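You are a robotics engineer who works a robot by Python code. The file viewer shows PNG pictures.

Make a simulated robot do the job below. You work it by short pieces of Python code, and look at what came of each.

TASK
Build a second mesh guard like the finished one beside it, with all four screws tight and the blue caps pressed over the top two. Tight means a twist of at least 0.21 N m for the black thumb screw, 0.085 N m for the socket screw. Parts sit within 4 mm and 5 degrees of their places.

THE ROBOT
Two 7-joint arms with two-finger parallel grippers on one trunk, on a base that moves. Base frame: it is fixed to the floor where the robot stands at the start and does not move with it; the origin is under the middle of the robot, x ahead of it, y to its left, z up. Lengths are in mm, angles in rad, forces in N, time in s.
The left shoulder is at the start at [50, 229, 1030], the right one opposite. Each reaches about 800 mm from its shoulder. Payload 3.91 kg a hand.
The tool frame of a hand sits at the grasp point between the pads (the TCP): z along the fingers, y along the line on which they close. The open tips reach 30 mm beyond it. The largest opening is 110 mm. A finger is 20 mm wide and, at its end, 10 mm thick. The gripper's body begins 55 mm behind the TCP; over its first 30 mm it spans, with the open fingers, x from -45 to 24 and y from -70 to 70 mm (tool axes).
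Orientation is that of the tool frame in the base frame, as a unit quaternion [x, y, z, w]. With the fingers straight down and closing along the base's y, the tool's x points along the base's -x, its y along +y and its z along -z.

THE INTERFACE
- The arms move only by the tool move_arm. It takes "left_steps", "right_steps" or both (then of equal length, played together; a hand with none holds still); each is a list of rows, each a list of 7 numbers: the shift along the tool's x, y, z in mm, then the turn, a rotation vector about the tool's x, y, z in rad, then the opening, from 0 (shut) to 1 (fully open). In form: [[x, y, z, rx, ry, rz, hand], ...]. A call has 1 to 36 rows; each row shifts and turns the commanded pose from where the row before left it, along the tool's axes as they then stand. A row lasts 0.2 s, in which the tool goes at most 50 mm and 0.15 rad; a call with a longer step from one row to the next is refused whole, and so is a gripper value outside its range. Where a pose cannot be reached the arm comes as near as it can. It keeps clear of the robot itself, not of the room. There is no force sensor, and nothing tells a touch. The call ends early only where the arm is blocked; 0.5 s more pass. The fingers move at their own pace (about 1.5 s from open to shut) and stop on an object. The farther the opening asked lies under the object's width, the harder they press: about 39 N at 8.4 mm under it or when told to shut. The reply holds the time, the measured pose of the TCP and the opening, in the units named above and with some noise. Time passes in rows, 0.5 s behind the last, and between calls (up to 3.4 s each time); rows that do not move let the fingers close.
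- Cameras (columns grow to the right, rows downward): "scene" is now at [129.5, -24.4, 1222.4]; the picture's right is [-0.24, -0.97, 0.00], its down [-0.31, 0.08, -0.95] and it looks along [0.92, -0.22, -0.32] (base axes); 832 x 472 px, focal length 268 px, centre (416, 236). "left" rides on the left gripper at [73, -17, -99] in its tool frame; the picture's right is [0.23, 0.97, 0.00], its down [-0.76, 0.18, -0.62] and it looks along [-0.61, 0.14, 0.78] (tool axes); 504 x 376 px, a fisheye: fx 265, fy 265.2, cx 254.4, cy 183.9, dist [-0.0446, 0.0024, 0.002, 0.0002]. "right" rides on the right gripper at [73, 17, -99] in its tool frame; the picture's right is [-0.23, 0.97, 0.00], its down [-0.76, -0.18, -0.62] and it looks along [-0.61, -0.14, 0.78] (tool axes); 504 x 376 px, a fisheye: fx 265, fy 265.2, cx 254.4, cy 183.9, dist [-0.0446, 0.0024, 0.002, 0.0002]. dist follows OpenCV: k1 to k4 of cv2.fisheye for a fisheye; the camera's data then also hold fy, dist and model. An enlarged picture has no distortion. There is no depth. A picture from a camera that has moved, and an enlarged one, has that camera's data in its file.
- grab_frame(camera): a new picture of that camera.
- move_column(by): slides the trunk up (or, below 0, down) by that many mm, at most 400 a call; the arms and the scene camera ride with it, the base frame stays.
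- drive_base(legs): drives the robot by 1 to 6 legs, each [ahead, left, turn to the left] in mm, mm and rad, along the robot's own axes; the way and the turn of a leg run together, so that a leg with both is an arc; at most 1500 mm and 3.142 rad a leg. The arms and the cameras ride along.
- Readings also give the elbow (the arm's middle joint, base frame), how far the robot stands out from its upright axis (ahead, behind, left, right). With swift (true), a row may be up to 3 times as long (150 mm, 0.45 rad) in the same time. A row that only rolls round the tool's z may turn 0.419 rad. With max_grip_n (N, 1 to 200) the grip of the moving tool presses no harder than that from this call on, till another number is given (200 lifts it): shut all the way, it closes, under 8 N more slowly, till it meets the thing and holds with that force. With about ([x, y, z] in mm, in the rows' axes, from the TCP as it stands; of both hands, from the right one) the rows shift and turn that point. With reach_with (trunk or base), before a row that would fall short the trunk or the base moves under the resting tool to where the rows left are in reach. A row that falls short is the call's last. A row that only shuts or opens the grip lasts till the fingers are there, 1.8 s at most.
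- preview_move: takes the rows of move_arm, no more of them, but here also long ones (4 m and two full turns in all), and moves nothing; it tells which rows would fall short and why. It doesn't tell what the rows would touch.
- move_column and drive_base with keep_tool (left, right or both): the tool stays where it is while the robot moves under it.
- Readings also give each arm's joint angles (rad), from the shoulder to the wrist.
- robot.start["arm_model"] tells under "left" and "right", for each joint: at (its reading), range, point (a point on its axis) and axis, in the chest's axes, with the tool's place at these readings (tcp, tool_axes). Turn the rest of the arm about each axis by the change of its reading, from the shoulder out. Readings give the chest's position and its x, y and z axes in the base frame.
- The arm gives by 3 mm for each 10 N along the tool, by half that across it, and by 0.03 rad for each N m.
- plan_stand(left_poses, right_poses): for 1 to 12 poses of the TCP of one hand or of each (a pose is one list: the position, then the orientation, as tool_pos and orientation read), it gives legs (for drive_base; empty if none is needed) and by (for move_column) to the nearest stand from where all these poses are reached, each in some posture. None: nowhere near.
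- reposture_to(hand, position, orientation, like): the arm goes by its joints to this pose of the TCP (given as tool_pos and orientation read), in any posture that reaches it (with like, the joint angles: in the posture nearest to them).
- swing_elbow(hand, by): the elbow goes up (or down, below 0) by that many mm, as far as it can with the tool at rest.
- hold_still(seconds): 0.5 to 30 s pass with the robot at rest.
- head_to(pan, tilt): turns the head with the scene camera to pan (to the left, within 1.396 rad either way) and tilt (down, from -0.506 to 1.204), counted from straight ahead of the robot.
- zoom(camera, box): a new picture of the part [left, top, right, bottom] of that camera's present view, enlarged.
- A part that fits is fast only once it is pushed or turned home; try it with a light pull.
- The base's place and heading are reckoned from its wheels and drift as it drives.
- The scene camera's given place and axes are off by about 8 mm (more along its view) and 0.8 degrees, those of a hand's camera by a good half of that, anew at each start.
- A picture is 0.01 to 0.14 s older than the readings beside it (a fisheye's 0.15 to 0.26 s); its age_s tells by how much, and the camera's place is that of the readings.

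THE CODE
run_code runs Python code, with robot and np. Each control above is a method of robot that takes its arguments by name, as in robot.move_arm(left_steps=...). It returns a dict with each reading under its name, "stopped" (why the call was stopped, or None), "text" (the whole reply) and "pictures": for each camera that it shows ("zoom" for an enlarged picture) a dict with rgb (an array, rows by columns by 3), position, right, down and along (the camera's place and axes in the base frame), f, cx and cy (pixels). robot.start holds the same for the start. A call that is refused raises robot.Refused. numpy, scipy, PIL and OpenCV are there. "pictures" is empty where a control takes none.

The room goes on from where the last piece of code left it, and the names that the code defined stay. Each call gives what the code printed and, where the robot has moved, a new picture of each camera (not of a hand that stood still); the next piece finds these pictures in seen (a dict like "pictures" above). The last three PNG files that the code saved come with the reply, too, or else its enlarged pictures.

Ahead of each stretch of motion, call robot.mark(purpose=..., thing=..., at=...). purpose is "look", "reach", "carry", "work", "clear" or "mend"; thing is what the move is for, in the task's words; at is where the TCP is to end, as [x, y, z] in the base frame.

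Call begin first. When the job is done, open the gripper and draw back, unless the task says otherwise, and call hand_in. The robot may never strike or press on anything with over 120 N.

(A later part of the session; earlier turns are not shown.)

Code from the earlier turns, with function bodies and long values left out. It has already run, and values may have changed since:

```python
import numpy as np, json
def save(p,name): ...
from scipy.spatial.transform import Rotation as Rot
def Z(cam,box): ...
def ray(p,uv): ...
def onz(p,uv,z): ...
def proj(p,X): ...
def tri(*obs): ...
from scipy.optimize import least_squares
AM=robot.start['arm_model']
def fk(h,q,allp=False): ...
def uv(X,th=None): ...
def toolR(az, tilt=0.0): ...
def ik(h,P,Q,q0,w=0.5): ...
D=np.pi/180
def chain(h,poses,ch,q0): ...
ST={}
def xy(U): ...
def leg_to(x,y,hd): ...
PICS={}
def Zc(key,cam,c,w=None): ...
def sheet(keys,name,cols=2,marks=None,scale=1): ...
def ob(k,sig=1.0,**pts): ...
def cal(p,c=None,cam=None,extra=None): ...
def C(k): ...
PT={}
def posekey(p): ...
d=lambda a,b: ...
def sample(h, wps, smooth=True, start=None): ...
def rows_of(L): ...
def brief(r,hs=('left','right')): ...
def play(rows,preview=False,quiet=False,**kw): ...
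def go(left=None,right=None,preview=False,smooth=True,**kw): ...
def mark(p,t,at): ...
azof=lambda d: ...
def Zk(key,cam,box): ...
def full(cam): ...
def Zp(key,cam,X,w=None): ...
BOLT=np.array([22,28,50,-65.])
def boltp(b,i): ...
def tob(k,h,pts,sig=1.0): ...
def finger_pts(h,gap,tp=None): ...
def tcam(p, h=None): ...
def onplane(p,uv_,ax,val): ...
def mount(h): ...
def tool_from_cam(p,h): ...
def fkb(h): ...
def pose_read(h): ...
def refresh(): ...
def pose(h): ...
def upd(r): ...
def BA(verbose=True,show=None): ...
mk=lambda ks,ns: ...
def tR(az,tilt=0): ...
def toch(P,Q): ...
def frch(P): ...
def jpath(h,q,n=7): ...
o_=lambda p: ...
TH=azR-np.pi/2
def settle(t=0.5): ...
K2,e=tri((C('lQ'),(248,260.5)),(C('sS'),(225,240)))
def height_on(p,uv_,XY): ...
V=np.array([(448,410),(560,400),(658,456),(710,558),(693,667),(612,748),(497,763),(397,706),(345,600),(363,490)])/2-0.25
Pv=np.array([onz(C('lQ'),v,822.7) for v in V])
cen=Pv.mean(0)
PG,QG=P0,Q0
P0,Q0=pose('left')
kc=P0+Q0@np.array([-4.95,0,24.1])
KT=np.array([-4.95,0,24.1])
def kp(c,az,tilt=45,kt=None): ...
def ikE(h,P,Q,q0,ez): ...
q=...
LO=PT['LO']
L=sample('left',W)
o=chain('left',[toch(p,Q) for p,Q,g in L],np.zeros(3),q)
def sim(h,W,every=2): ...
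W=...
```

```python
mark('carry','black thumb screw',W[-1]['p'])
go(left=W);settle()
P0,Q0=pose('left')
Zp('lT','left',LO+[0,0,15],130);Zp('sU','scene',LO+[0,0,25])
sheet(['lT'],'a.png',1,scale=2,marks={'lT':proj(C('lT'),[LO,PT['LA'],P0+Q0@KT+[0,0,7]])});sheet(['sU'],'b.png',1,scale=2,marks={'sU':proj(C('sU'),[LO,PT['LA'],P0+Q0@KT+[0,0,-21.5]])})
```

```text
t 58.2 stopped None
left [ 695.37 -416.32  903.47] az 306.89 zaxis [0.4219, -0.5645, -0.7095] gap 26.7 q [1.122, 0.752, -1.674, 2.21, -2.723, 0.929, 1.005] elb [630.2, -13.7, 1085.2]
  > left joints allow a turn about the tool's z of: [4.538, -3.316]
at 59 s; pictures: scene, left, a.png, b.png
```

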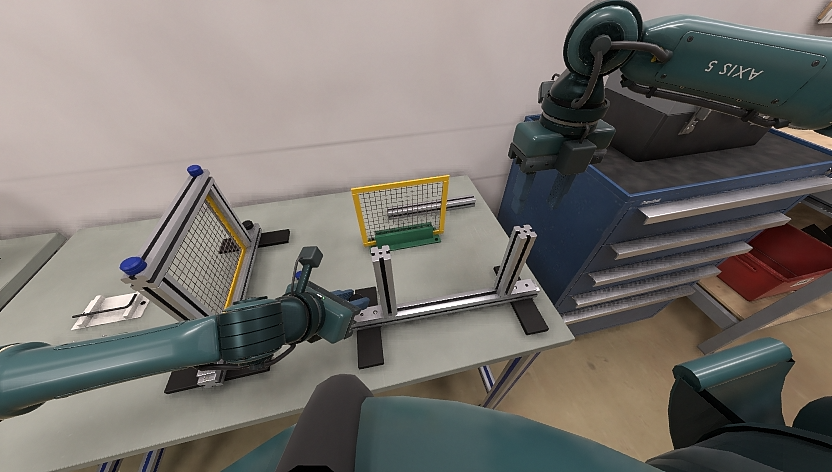

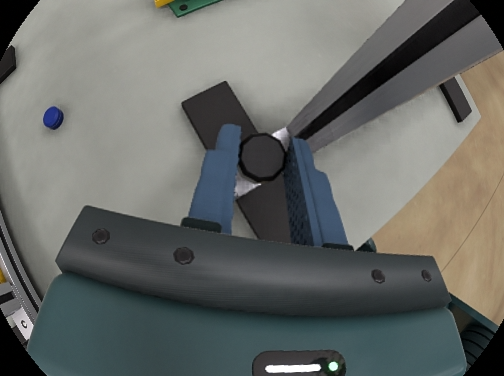

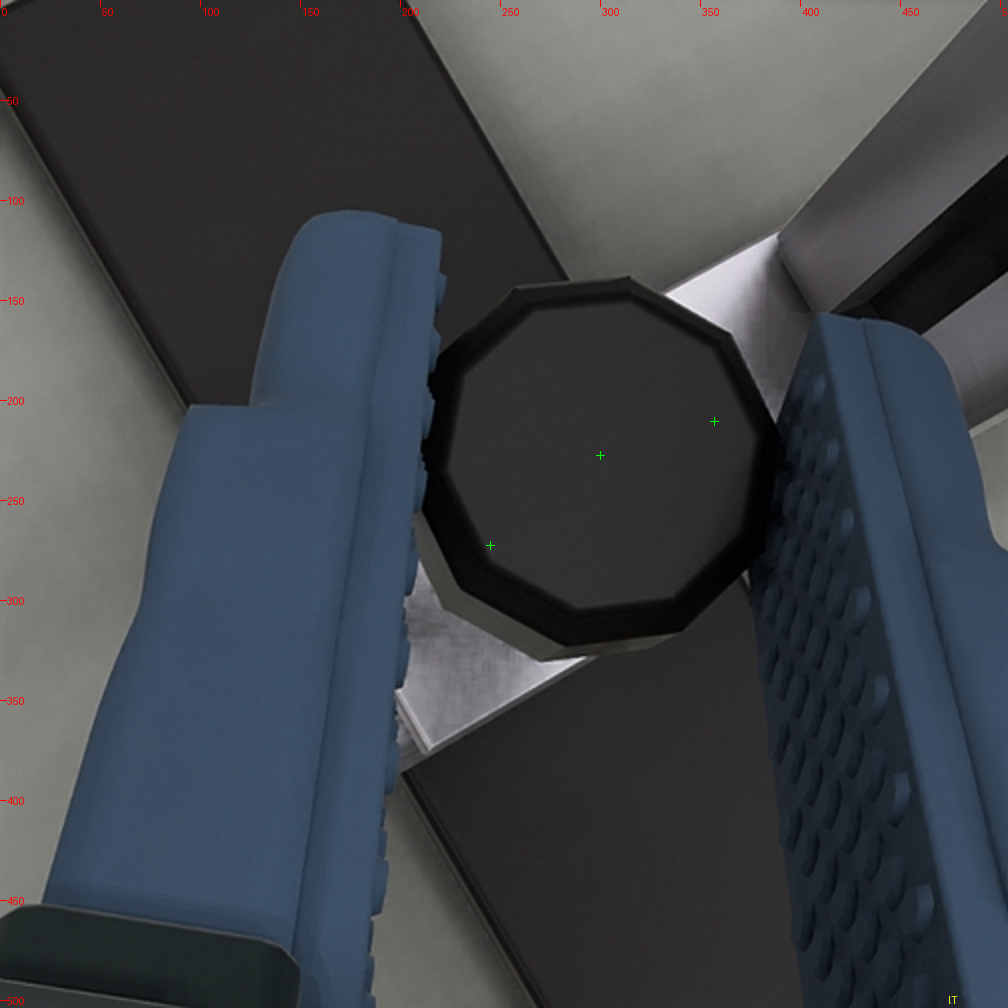

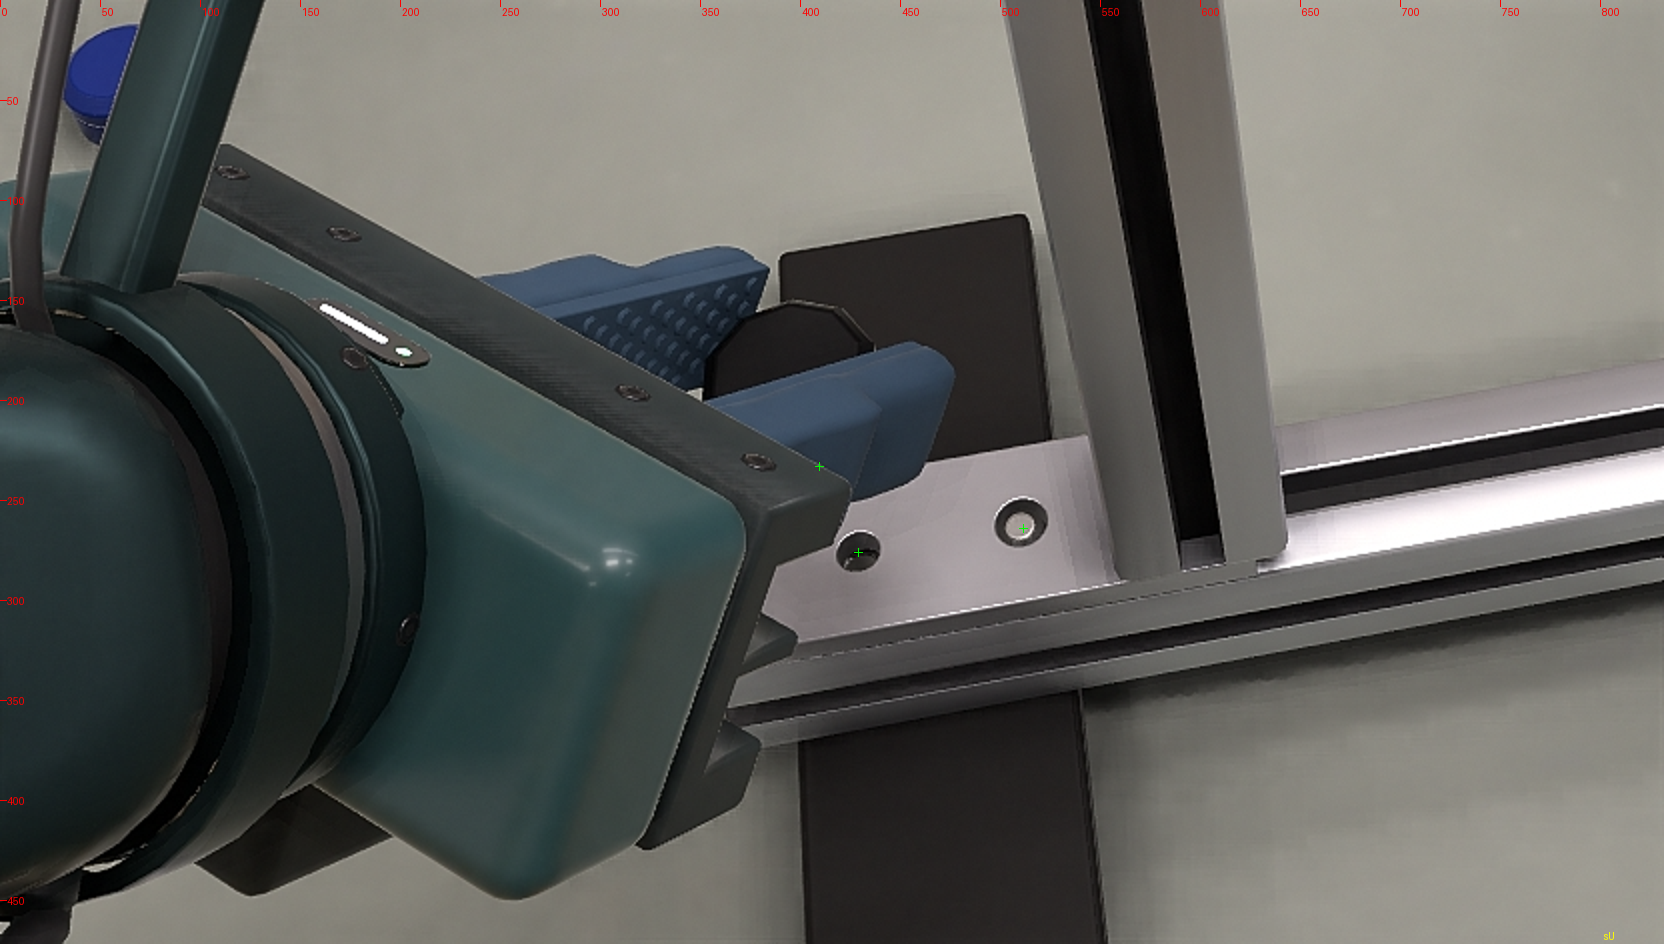

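```python
zp=828.2
q=C('lO');hh=uv(onz(q,(142,254),zp));print('end offset',uv(onz(q,(66,155),zp))-hh,uv(onz(q,(57,307),zp))-hh)
q=C('lT');f2=lambda p,z=zp:uv(onz(q,np.array(p)/2-.25,z))
print('corner',f2((431,748)),'near edge',f2((590,658)),'far edge',f2((668,293)),f2((779,232)),'end edge',f2((400,692)))
P0,Q0=pose('left');print('knob axis',uv(P0+Q0@KT),'seen',f2((601,455),(P0+Q0@KT)[2]+7),'LO',uv(LO))
q=C('sU')
print('scene hole',uv(onz(q,(429,275.3),zp)))
bs=[(116,86),(171.5,116.5),(316,196),(379,231)]
for i,b in enumerate(bs):
    X=P0+Q0@boltp(BOLT,i);print('bolt',uv(onz(q,b,X[2]))-uv(X))
print('down axis of screw',Q0@(QG.T@[0,0,-1.]))
Zp('rO','right',P0+Q0@KT+[0,0,-25]);sheet(['rO'],'a.png',1,scale=2,marks={'rO':proj(C('rO'),[LO,P0+Q0@KT+[0,0,-21.5]])})
```

```text
end offset [14.68 16.33  0.  ] [-14.42  16.5    0.  ]
corner [ 768.65 -243.47  828.2 ] near edge [ 768.37 -262.5   828.2 ] far edge [ 797.68 -289.78  828.2 ] [ 797.66 -304.04  828.2 ] end edge [ 775.19 -243.61  828.2 ]
knob axis [ 781.44 -258.03  883.16] seen [ 781.38 -258.09  890.16] LO [ 783.71 -259.32  828.28]
scene hole [ 784.   -259.42  828.2 ]
bolt [1.06 0.41 0.  ]
bolt [1.15 0.59 0.  ]
bolt [0.96 0.57 0.  ]
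bolt [ 0.82  0.61 -0.  ]
down axis of screw [-0.    0.01 -1.  ]
at 59 s; pictures: a.png
```

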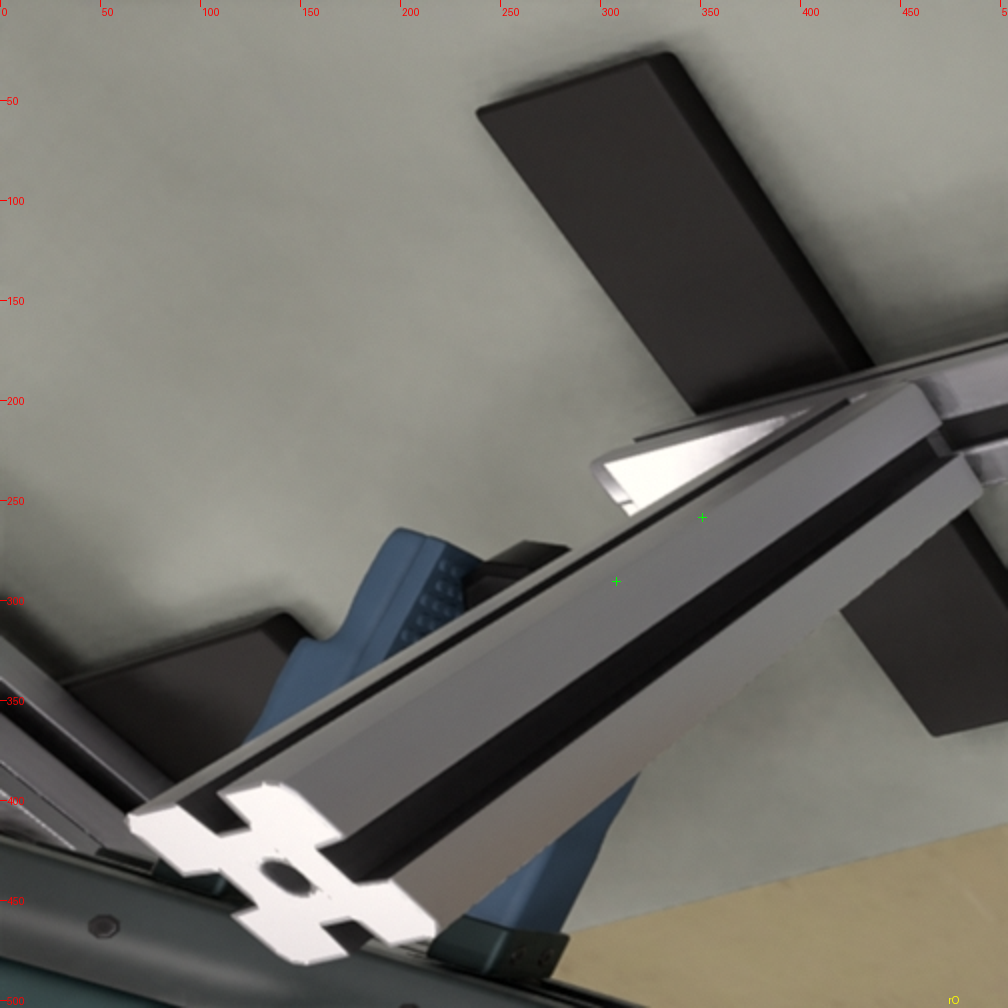

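```python
def azT(Q): return ((np.arctan2(-Q[0,1],Q[1,1])+np.pi-TH)/D+180)%360-180
def Raz(Qref,az): return Rot.from_rotvec([0,0,(az-azT(Qref))*D]).as_matrix()@Qref
HL=xy([783.1,-259.9,828.2])
R1=Raz(QG,-40);T=HL+[0,0,21.5+3.5]-R1@KT
mark('carry','black thumb screw',T)
go(left=[dict(p=T,R=R1,v=12)]);settle()
P0,Q0=pose('left')
Zp('lT','left',LO+[0,0,15],130);Zp('sU','scene',LO+[0,0,15])
sheet(['lT'],'a.png',1,scale=2,marks={'lT':proj(C('lT'),[HL,PT['LA'],P0+Q0@KT+[0,0,7]])});sheet(['sU'],'b.png',1,scale=2,marks={'sU':proj(C('sU'),[LO,PT['LA'],P0+Q0@KT+[0,0,-21.5]])})
print(uv(P0+Q0@KT))
```

```text
t 59.9 stopped None
left [ 696.66 -418.34  874.89] az 306.84 zaxis [0.4255, -0.5714, -0.7017] gap 26.7 q [1.063, 0.733, -1.7, 2.149, -2.819, 0.874, 1.033] elb [624.3, -16.4, 1067.1]
  > left joints allow a turn about the tool's z of: [4.189, -3.316]
[ 783.11 -259.76  854.34]
at 60 s; pictures: scene, left, a.png, b.png
```

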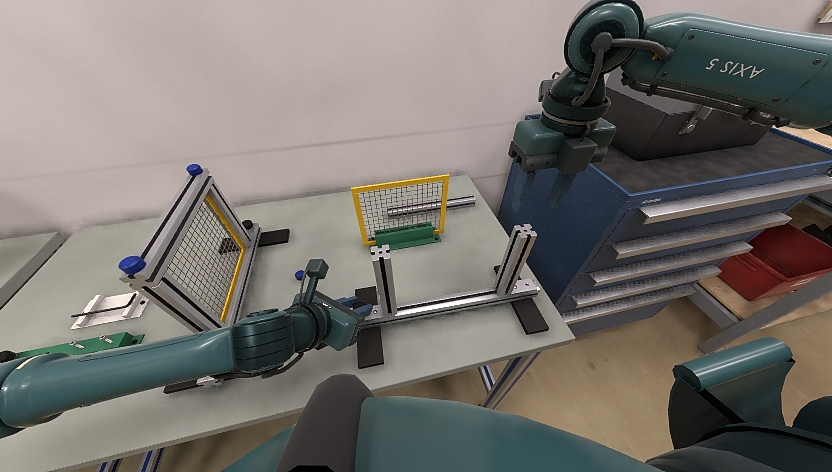

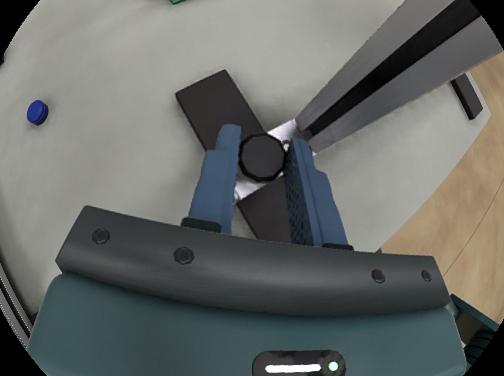

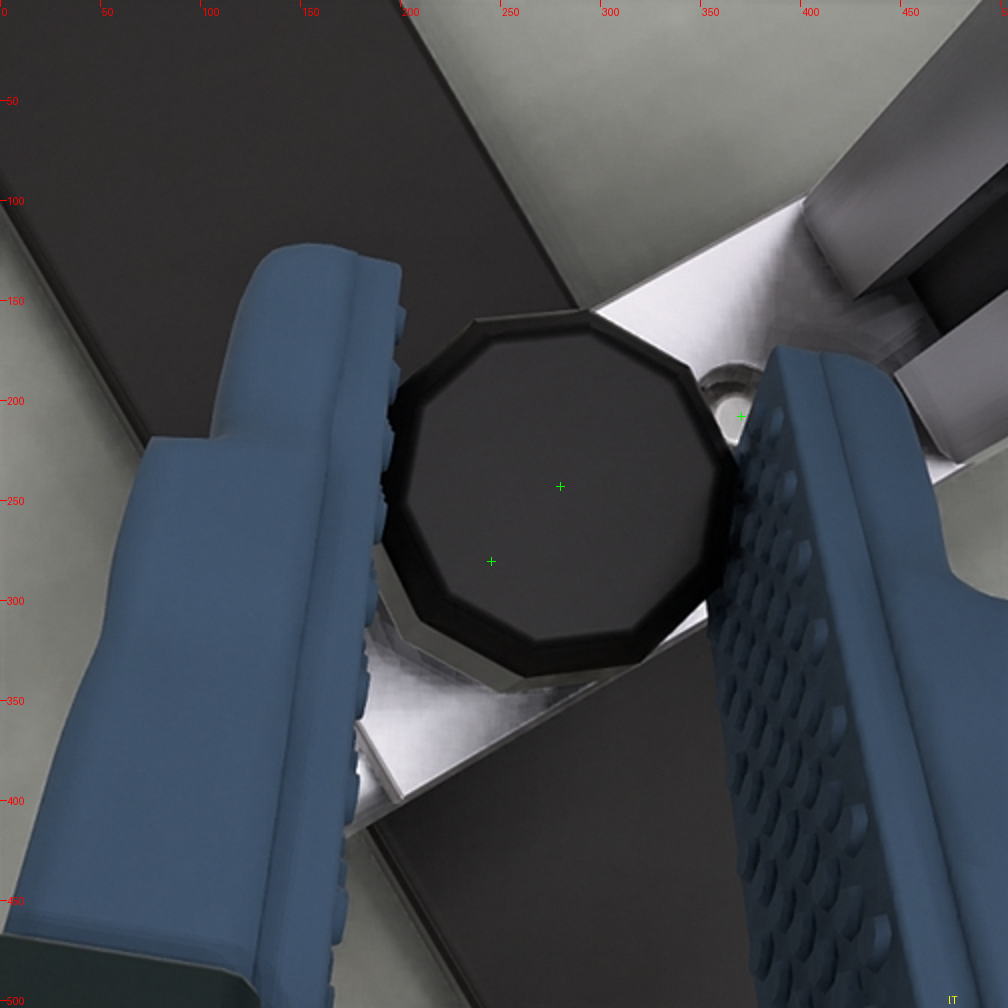

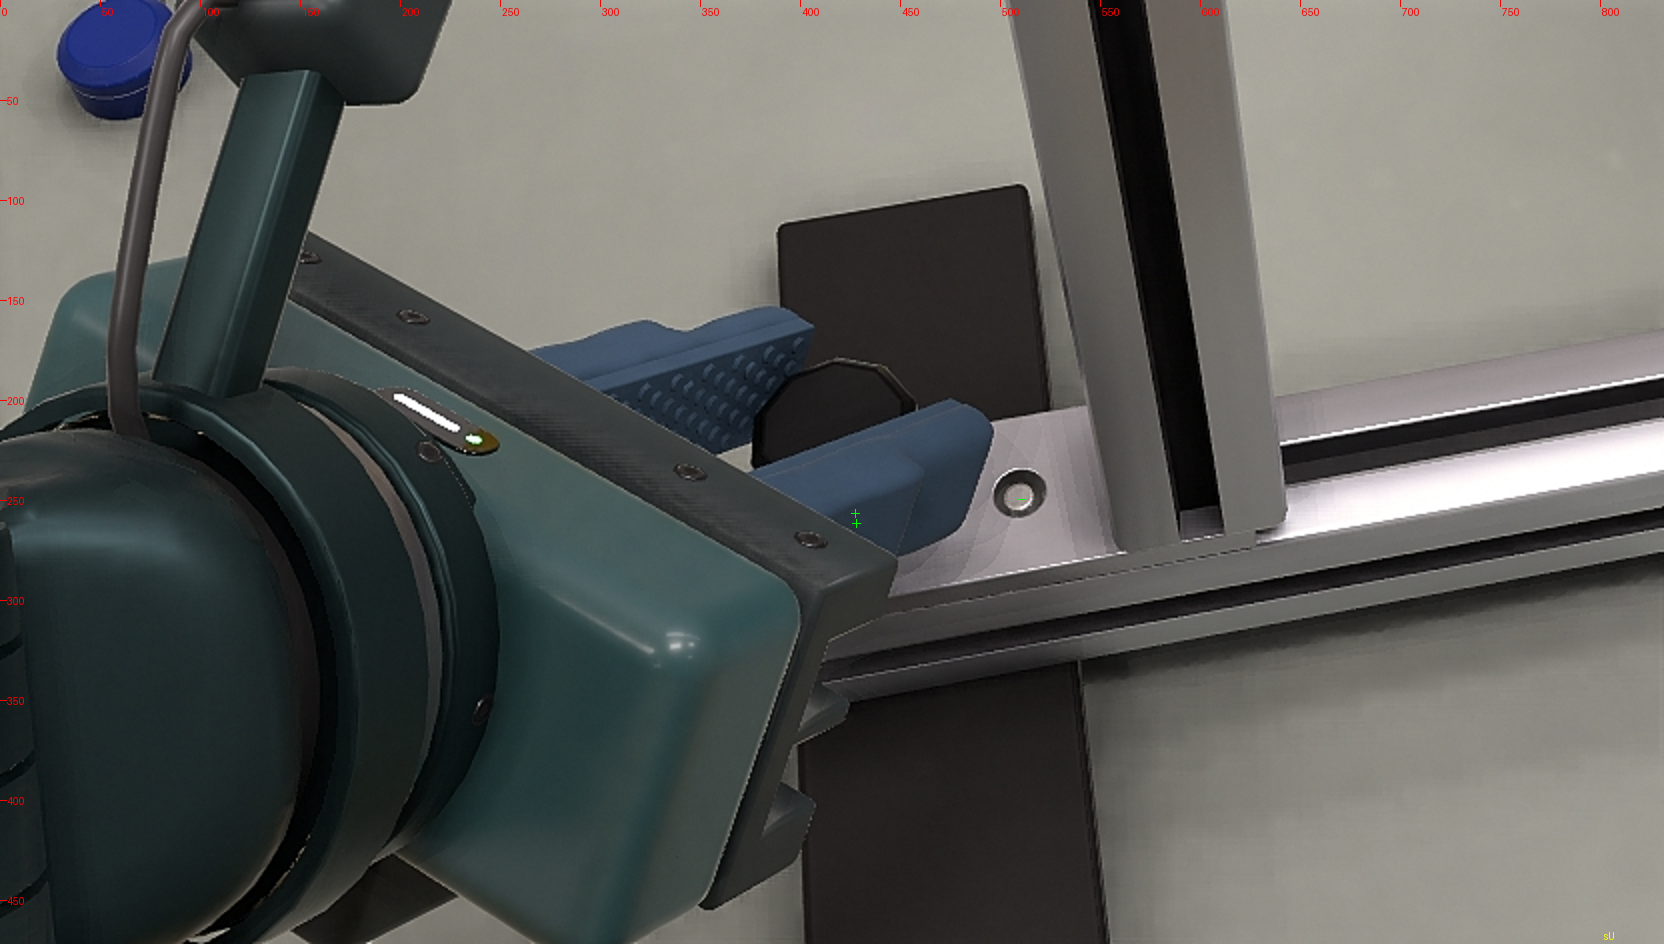

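```python
q=C('lT')
print('corner',f2((404,797)),'near edge',f2((700,620)),f2((958,463)),'far edge',f2((597,311)),f2((805,197)),'end edge',f2((360,722)),'pin',f2((740,418),827))
print('knob',f2((561,486),(P0+Q0@KT)[2]+7),uv(P0+Q0@KT))
print(np.round(Q0@(QG.T@[0,0,-1.]),4).tolist())
```

```text
corner [ 768.99 -242.49  828.2 ] near edge [ 769.16 -273.8   828.2 ] [ 769.54 -303.04  828.2 ] far edge [ 798.18 -280.21  828.2 ] [ 798.19 -303.37  828.2 ] end edge [ 776.59 -242.49  828.2 ] pin [ 783.34 -287.29  827.  ]
knob [ 783.08 -259.85  861.34] [ 783.11 -259.76  854.34]
[0.0021, -0.0009, -1.0]
at 60 s; pictures: none, as the robot has not moved
```

```python
HL=xy([783.55,-259.15,828.2])
dl=xy([0.45,0.65,0])
P0,Q0=pose('left');Pstart=P0.copy()
go(left=[dict(p=P0+dl+[0,0,-2],n=1),dict(p=P0+dl+[0,0,-10.5],v=2.5)]);settle()
def kstate(h='left',kt=None):
    kt=KT if kt is None else kt
    print('knob by cam/read/fk',*[uv(p[0]+p[1]@kt) for p in(pose(h),pose_read(h),fkb(h))],'az %.2f'%azT(pose(h)[1]),'tilt %.2f'%(np.arccos(-pose(h)[1][2,2])/D),'gap',ST[h+'_finger_gap'])
kstate()
Zc('lT','left',(262,157),110);Zp('sU','scene',LO+[0,0,15])
sheet(['lT'],'a.png',1,scale=2);sheet(['sU'],'b.png',1)
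```

```text
t 61.6 stopped None
left [ 697.05 -418.68  866.5 ] az 306.91 zaxis [0.4267, -0.5711, -0.7013] gap 26.7 q [1.044, 0.733, -1.7, 2.131, -2.838, 0.86, 1.031] elb [623.3, -14.7, 1064.3]
  > left joints allow a turn about the tool's z of: [4.014, -3.316]
knob by cam/read/fk [ 783.86 -260.03  846.08] [ 783.49 -260.2   846.27] [ 782.27 -260.24  845.15] az -40.08 tilt 45.48 gap 26.7
at 62 s; pictures: scene, left, a.png, b.png
```

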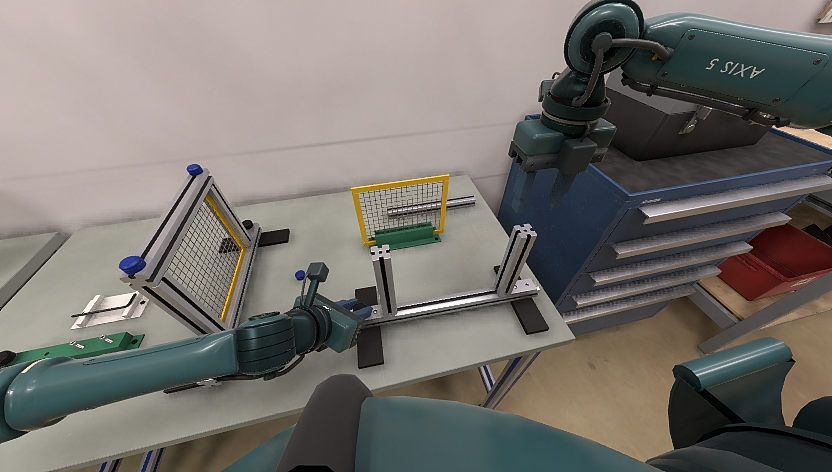

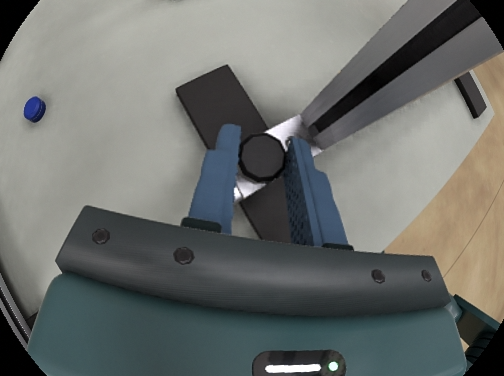

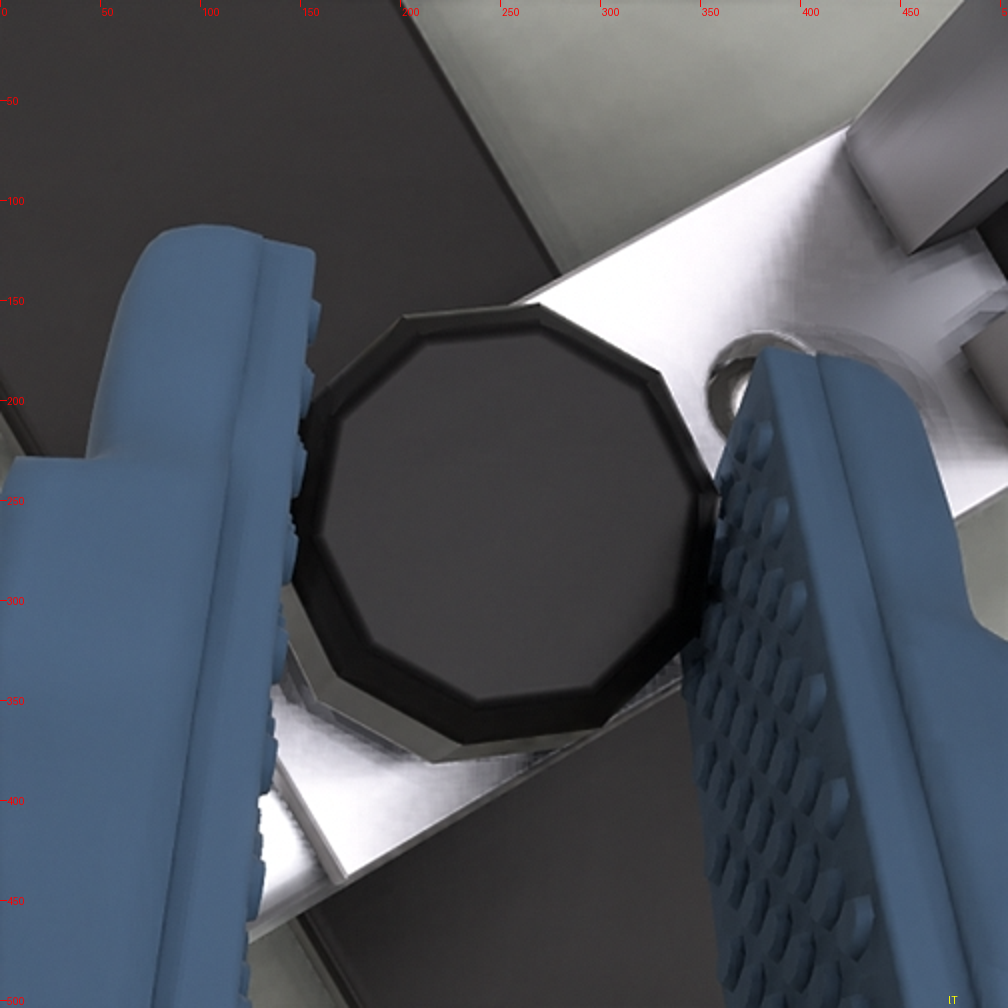

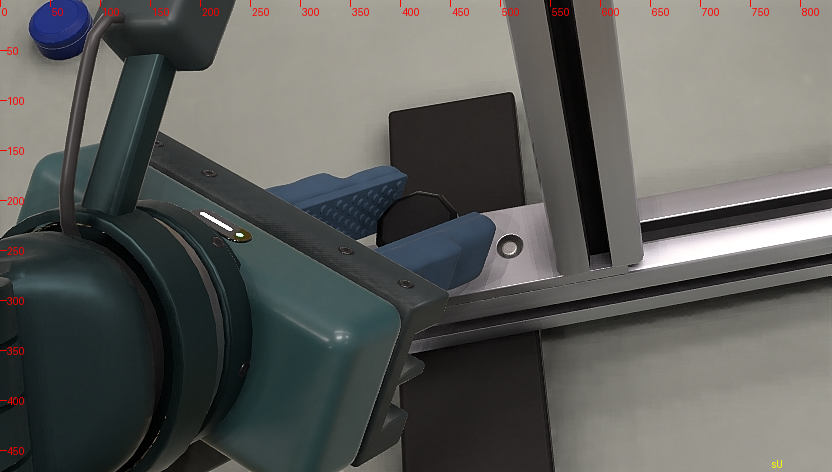

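```python
q=C('lT');P0,Q0=pose('left')
print('corner',f2((346,875)),'near edge',f2((680,678)),f2((1000,488)),'far edge',f2((530,297)),f2((848,127)),'end edge',f2((280,765)))
def knob_fit(key,V,h,R=13.86):
    # top-chamfer vertices (2x px) -> centre, height, phase
    q=C(key);V=np.array(V)/2-.25;P,Q=PICS[key]['tool'][h];z0=(P+Q@KT)[2]+5.5
    def f(x):
        Pv=np.array([onz(q,v,x[2]) for v in V])-x[:3];a=np.arctan2(Pv[:,1],Pv[:,0]);da=((a-TH-x[3]+np.pi/10)%(np.pi/5))-np.pi/10
        return np.r_[np.hypot(Pv[:,0],Pv[:,1])-R,da*R]
    Pv=np.array([onz(q,v,z0) for v in V]);c0=P+Q@KT;best=None
    for ph in np.arange(0,36,9)*D:
        s=least_squares(f,np.r_[c0[:2],z0,ph])
        if best is None or s.cost<best.cost: best=s
    x=best.x;c=x[:3]-[0,0,5.5]
    print('knob',uv(c),'vertex az %.1f'%((x[3]/D)%36),'in tool',Q.T@(c-P),'rel az %.1f'%(((x[3]/D-azT(Q))+18)%36-18),'rms %.2f'%np.sqrt(2*best.cost/len(V)))
    return c,x[3]
knob_fit('lT',[(406,315),(540,304),(658,370),(720,495),(604,727),(461,744),(340,678)],'left')
def orbit_rows(h,centre,daz,dz,g,step=7.5,ease=True,start=None):
    # rows that swing the tool about the vertical through centre (base frame) by daz degrees, sinking dz
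    P,Q=start or pose(h);n=max(1,int(np.ceil(abs(daz)/step)))
    w=np.ones(n)
    if ease and n>=3: w=np.r_[0.5,np.ones(n-1),0.5]
    s=np.r_[0,np.cumsum(w)/w.sum()];L=[]
    for t in s:
        Rz=Rot.from_rotvec([0,0,daz*D*t]).as_matrix();L.append((centre+Rz@(P-centre)+[0,0,dz*t],Rz@Q,g))
    return rows_of(L)
play({'left':orbit_rows('left',P0+Q0@KT,-50,0,0)},preview=True)
```

```text
corner [ 769.61 -243.94  828.2 ] near edge [ 769.62 -271.97  828.2 ] [ 769.72 -300.66  828.2 ] far edge [ 798.87 -276.74  828.2 ] [ 798.68 -304.84  828.2 ] end edge [ 778.53 -243.83  828.2 ]
knob [ 783.67 -259.94  846.84] vertex az 31.5 in tool [-4.55  0.05 23.43] rel az -0.4 rms 0.16
8 rows: every row is in reach
at 62 s; pictures: scene
```

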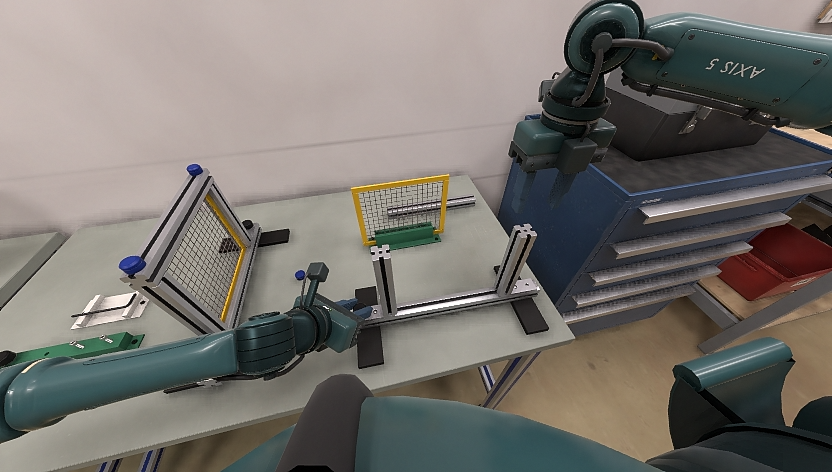

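```python
P0,Q0=pose('left')
mark('work','black thumb screw',P0)
play({'left':orbit_rows('left',P0+Q0@KT,-40,-0.3,0)});settle();kstate()
Zc('lT','left',(262,157),110);Zp('sU','scene',LO+[0,0,15])
sheet(['lT'],'a.png',1,scale=2);sheet(['sU'],'b.png',1,scale=2)
```

```text
t 63.9 stopped None
left [ 705.64 -414.8   866.9 ] az 267.37 zaxis [-0.0367, -0.7174, -0.6957] gap 26.7 q [1.759, 0.475, -2.517, 1.857, -2.381, -0.127, 0.651] elb [684.8, -89.8, 1227.7]
  > left joints allow a turn about the tool's z of: [4.014, -2.618]
knob by cam/read/fk [ 783.29 -259.14  846.57] [ 782.48 -259.14  845.17] [ 785.27 -260.    845.8 ] az -79.63 tilt 45.91 gap 26.7
at 64 s; pictures: scene, left, a.png, b.png
```

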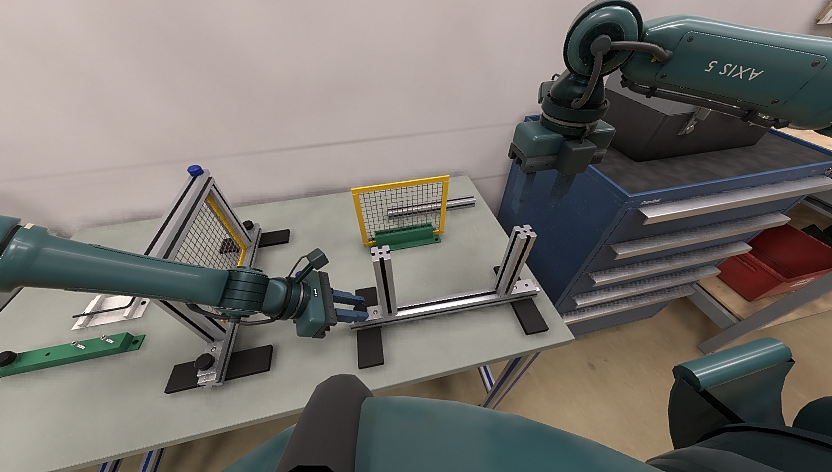

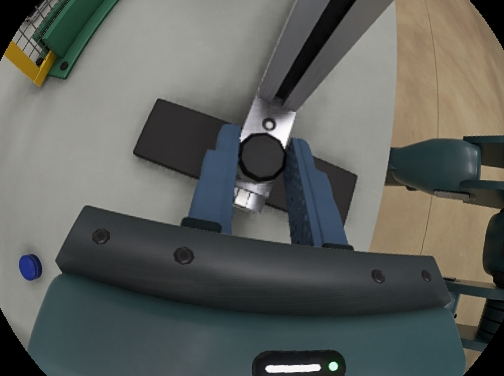

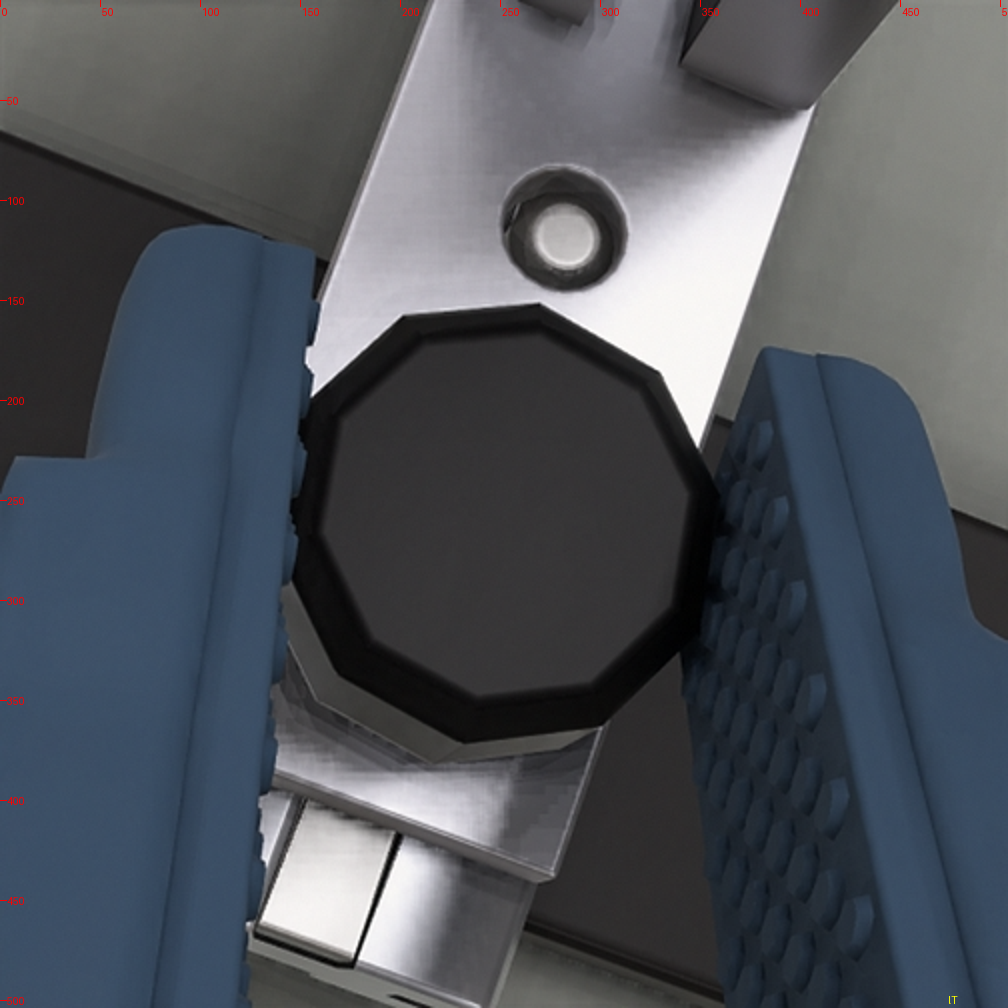

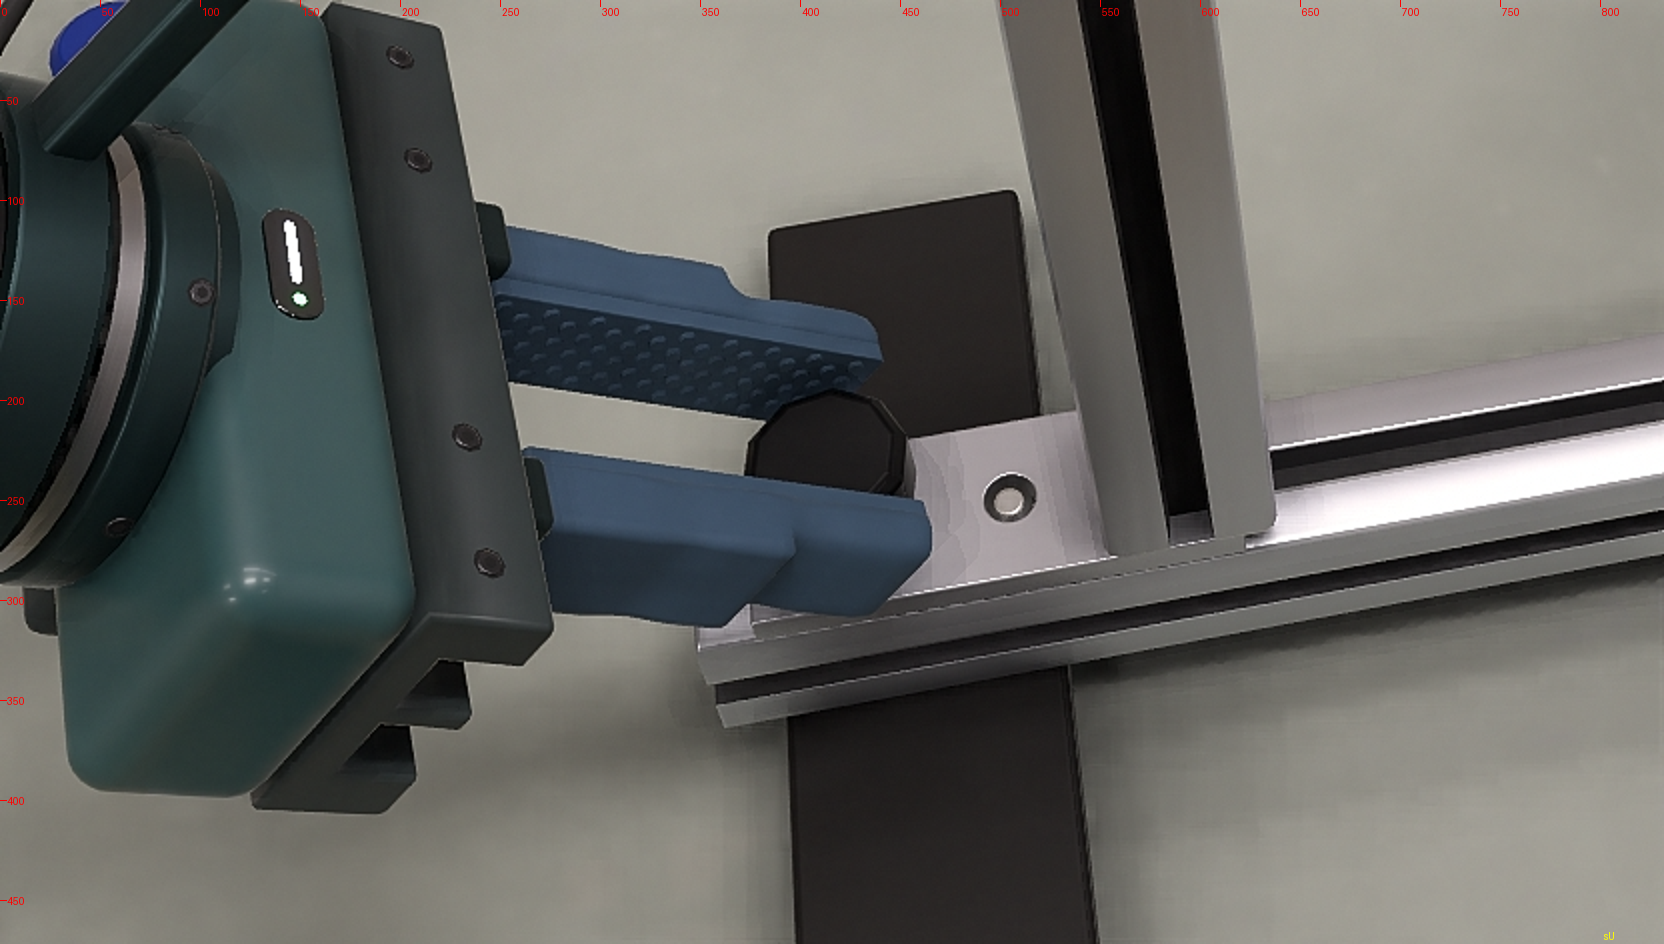

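```python
def knob_scene(key,V,pin,side=1,R=13.86,sc=2):
    q=C(key);V=np.array(V)/sc-.25;pn=onz(q,np.array(pin)/sc-.25,827.2);c=pn+xy([0,28*side,0])
    def f(x):
        Pv=np.array([onz(q,v,x[0]) for v in V])-c;a=np.arctan2(Pv[:,1],Pv[:,0]);da=((a-TH-x[1]+np.pi/10)%(np.pi/5))-np.pi/10
        return np.r_[np.hypot(Pv[:,0],Pv[:,1])-R,da*R]
    best=min((least_squares(f,[848,ph*D]) for ph in (0,9,18,27)),key=lambda s:s.cost)
    print('pin',uv(pn),'chamfer z over plate %.2f'%(best.x[0]-828.2),'vertex az %.1f'%((best.x[1]/D)%36),'rms %.2f'%np.sqrt(2*best.cost/len(V)))
knob_scene('sU',[(832,390),(877,398),(905,440),(790,404),(750,440)],(1008,502))
q=C('lT');P0,Q0=pose('left')
c,ph=knob_fit('lT',[(406,315),(540,304),(658,370),(720,495),(604,727),(461,744),(340,678)],'left')
print('pin',f2((566,237),827.2),'pin hole',f2((565,227)),'corner',f2((552,876)),'edges',f2((812,107)),f2((318,300)),f2((436,5)))
# finished guard for comparison
p=C('sD');Vf=[(275,177),(238,182),(198,204),(176,252),(189,267),(226,264),(267,235),(294,198)]
pin=onz(p,(331,166),827.2)
for zz in (842,844,846): Pv=np.array([onz(p,v,zz) for v in Vf]);print(zz,uv(Pv.mean(0))-uv(pin))
Zp('sV','scene',xy([740,20,840]));sheet(['sV'],'a.png',1,scale=2)
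```

```text
pin [ 783.86 -286.88  827.2 ] chamfer z over plate 22.38 vertex az 25.9 rms 0.69
knob [ 783.23 -258.86  847.53] vertex az 27.9 in tool [-4.46  0.01 23.23] rel az -0.5 rms 0.16
pin [ 783.08 -287.67  827.2 ] pin hole [ 783.49 -287.94  828.2 ] corner [ 768.71 -242.83  828.2 ] edges [ 769.09 -304.07  828.2 ] [ 798.38 -275.83  828.2 ] [ 797.94 -300.04  828.2 ]
842 [-25.69   3.58  14.8 ]
844 [-27.18   1.48  16.8 ]
846 [-28.68  -0.63  18.8 ]
at 64 s; pictures: a.png
```

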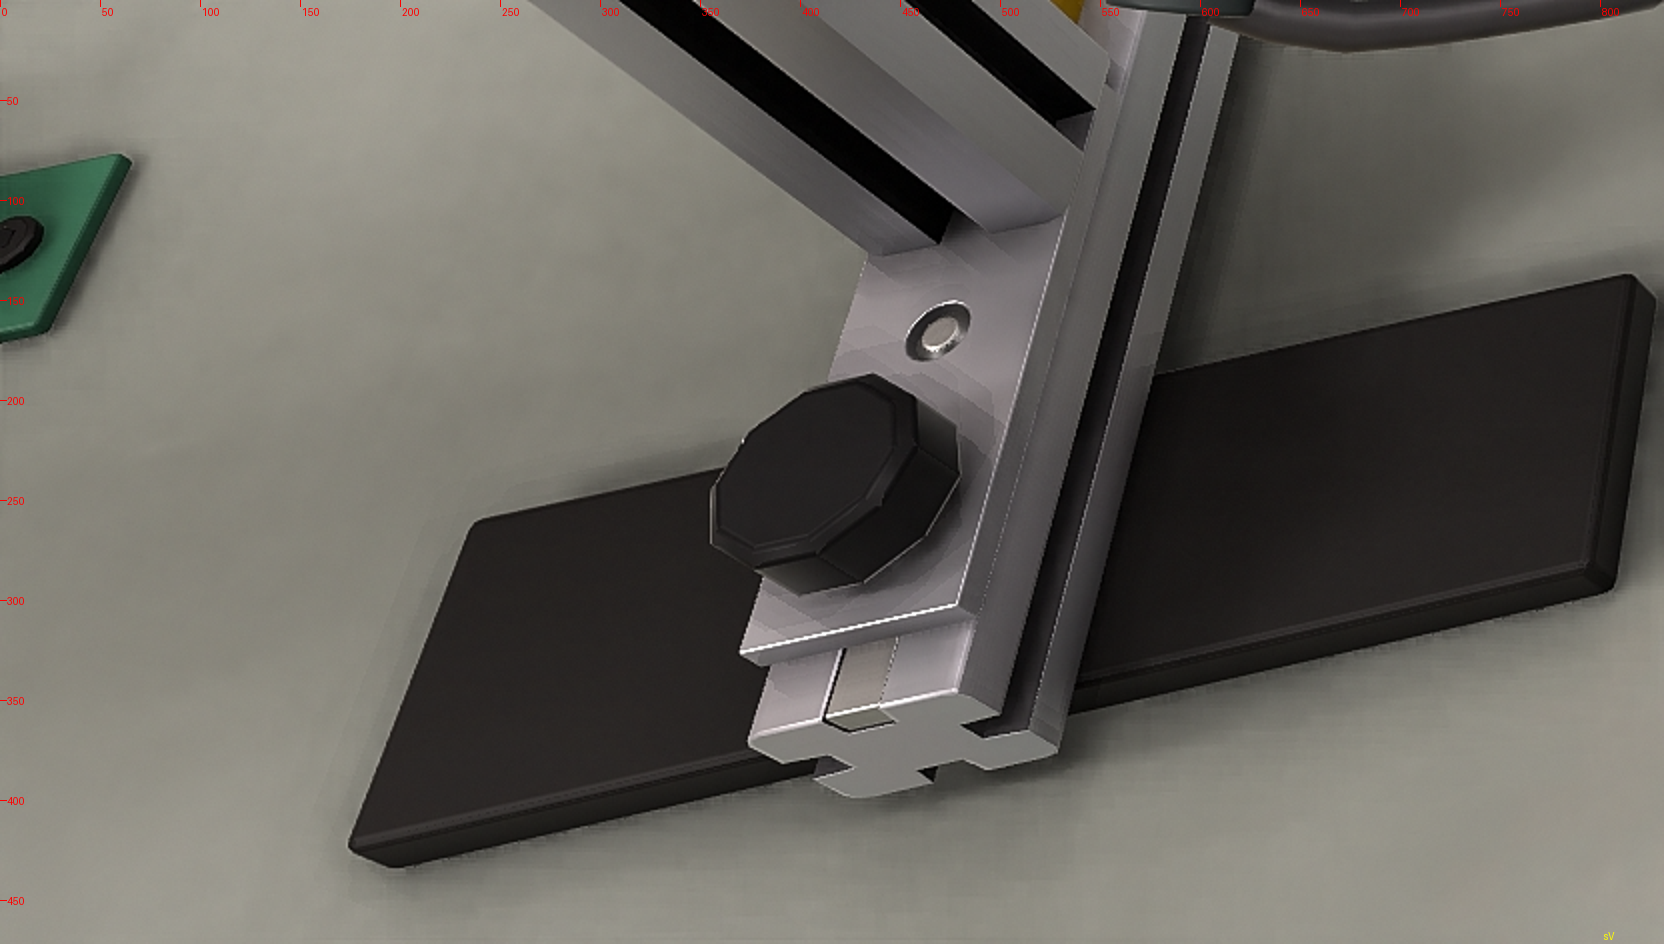

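```python
def clr(h='left',q=None):
    pts=fk(h,ST[h+'_joint angles'] if q is None else q,True)[2];E=uv(frch(pts[3]));Wr=uv(frch(pts[5]))
    S=E+(Wr-E)*np.linspace(0,1,40)[:,None];lo=np.array([783,7,780]);hi=np.array([1063,37,1048])
    return round(float(np.linalg.norm(S-np.clip(S,lo,hi),axis=1).min()),1)
print('clear',clr())
P0,Q0=pose('left')
rows=orbit_rows('left',P0+Q0@KT,-45,-0.3,0)
pv=robot.preview_move(left_steps=rows)['text'];print(pv)
L=[toch(P0+Q0@KT+Rot.from_rotvec([0,0,a*D]).as_matrix()@(-Q0@KT),Rot.from_rotvec([0,0,a*D]).as_matrix()@Q0) for a in range(0,-71,-10)]
for e in chain('left',L,np.zeros(3),ST['left_joint angles']): print(round(e[0],1),e[1],uv(frch(e[2])).round(),clr('left',e[1]))
```

```text
clear 81.0
left hand would fall short: row 3, 4, 5, 6 (row 3: joint 3, 5 at its end (1 is at the shoulder); short by 2.0 mm and 0.07 rad; another posture of the arm reaches the last pose; with reach_with the robot looks for a place from which the rows are in reach)
0.0 [ 1.76  0.49 -2.51  1.87 -2.38 -0.12  0.65] [ 684.   70. 1228.] 81.3
5.4 [ 1.75  0.46 -2.52  1.78 -2.81 -0.28  0.97] [ 688.   62. 1226.] 71.7
21.9 [ 1.72  0.43 -2.52  1.69 -2.81 -0.42  0.86] [ 693.   54. 1218.] 64.9
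39.4 [ 1.69  0.39 -2.52  1.6  -2.81 -0.56  0.76] [ 699.   43. 1210.] 62.1
57.7 [ 1.66  0.34 -2.52  1.51 -2.81 -0.69  0.68] [ 704.   30. 1202.] 63.1
76.7 [ 1.63  0.3  -2.52  1.41 -2.81 -0.83  0.61] [ 710.   16. 1194.] 67.3
96.3 [ 1.6   0.24 -2.52  1.31 -2.81 -0.96  0.55] [ 714.    1. 1185.] 73.9
116.4 [ 1.57  0.19 -2.52  1.2  -2.81 -1.1   0.49] [ 718.  -16. 1176.] 82.2
at 64 s; pictures: scene
```

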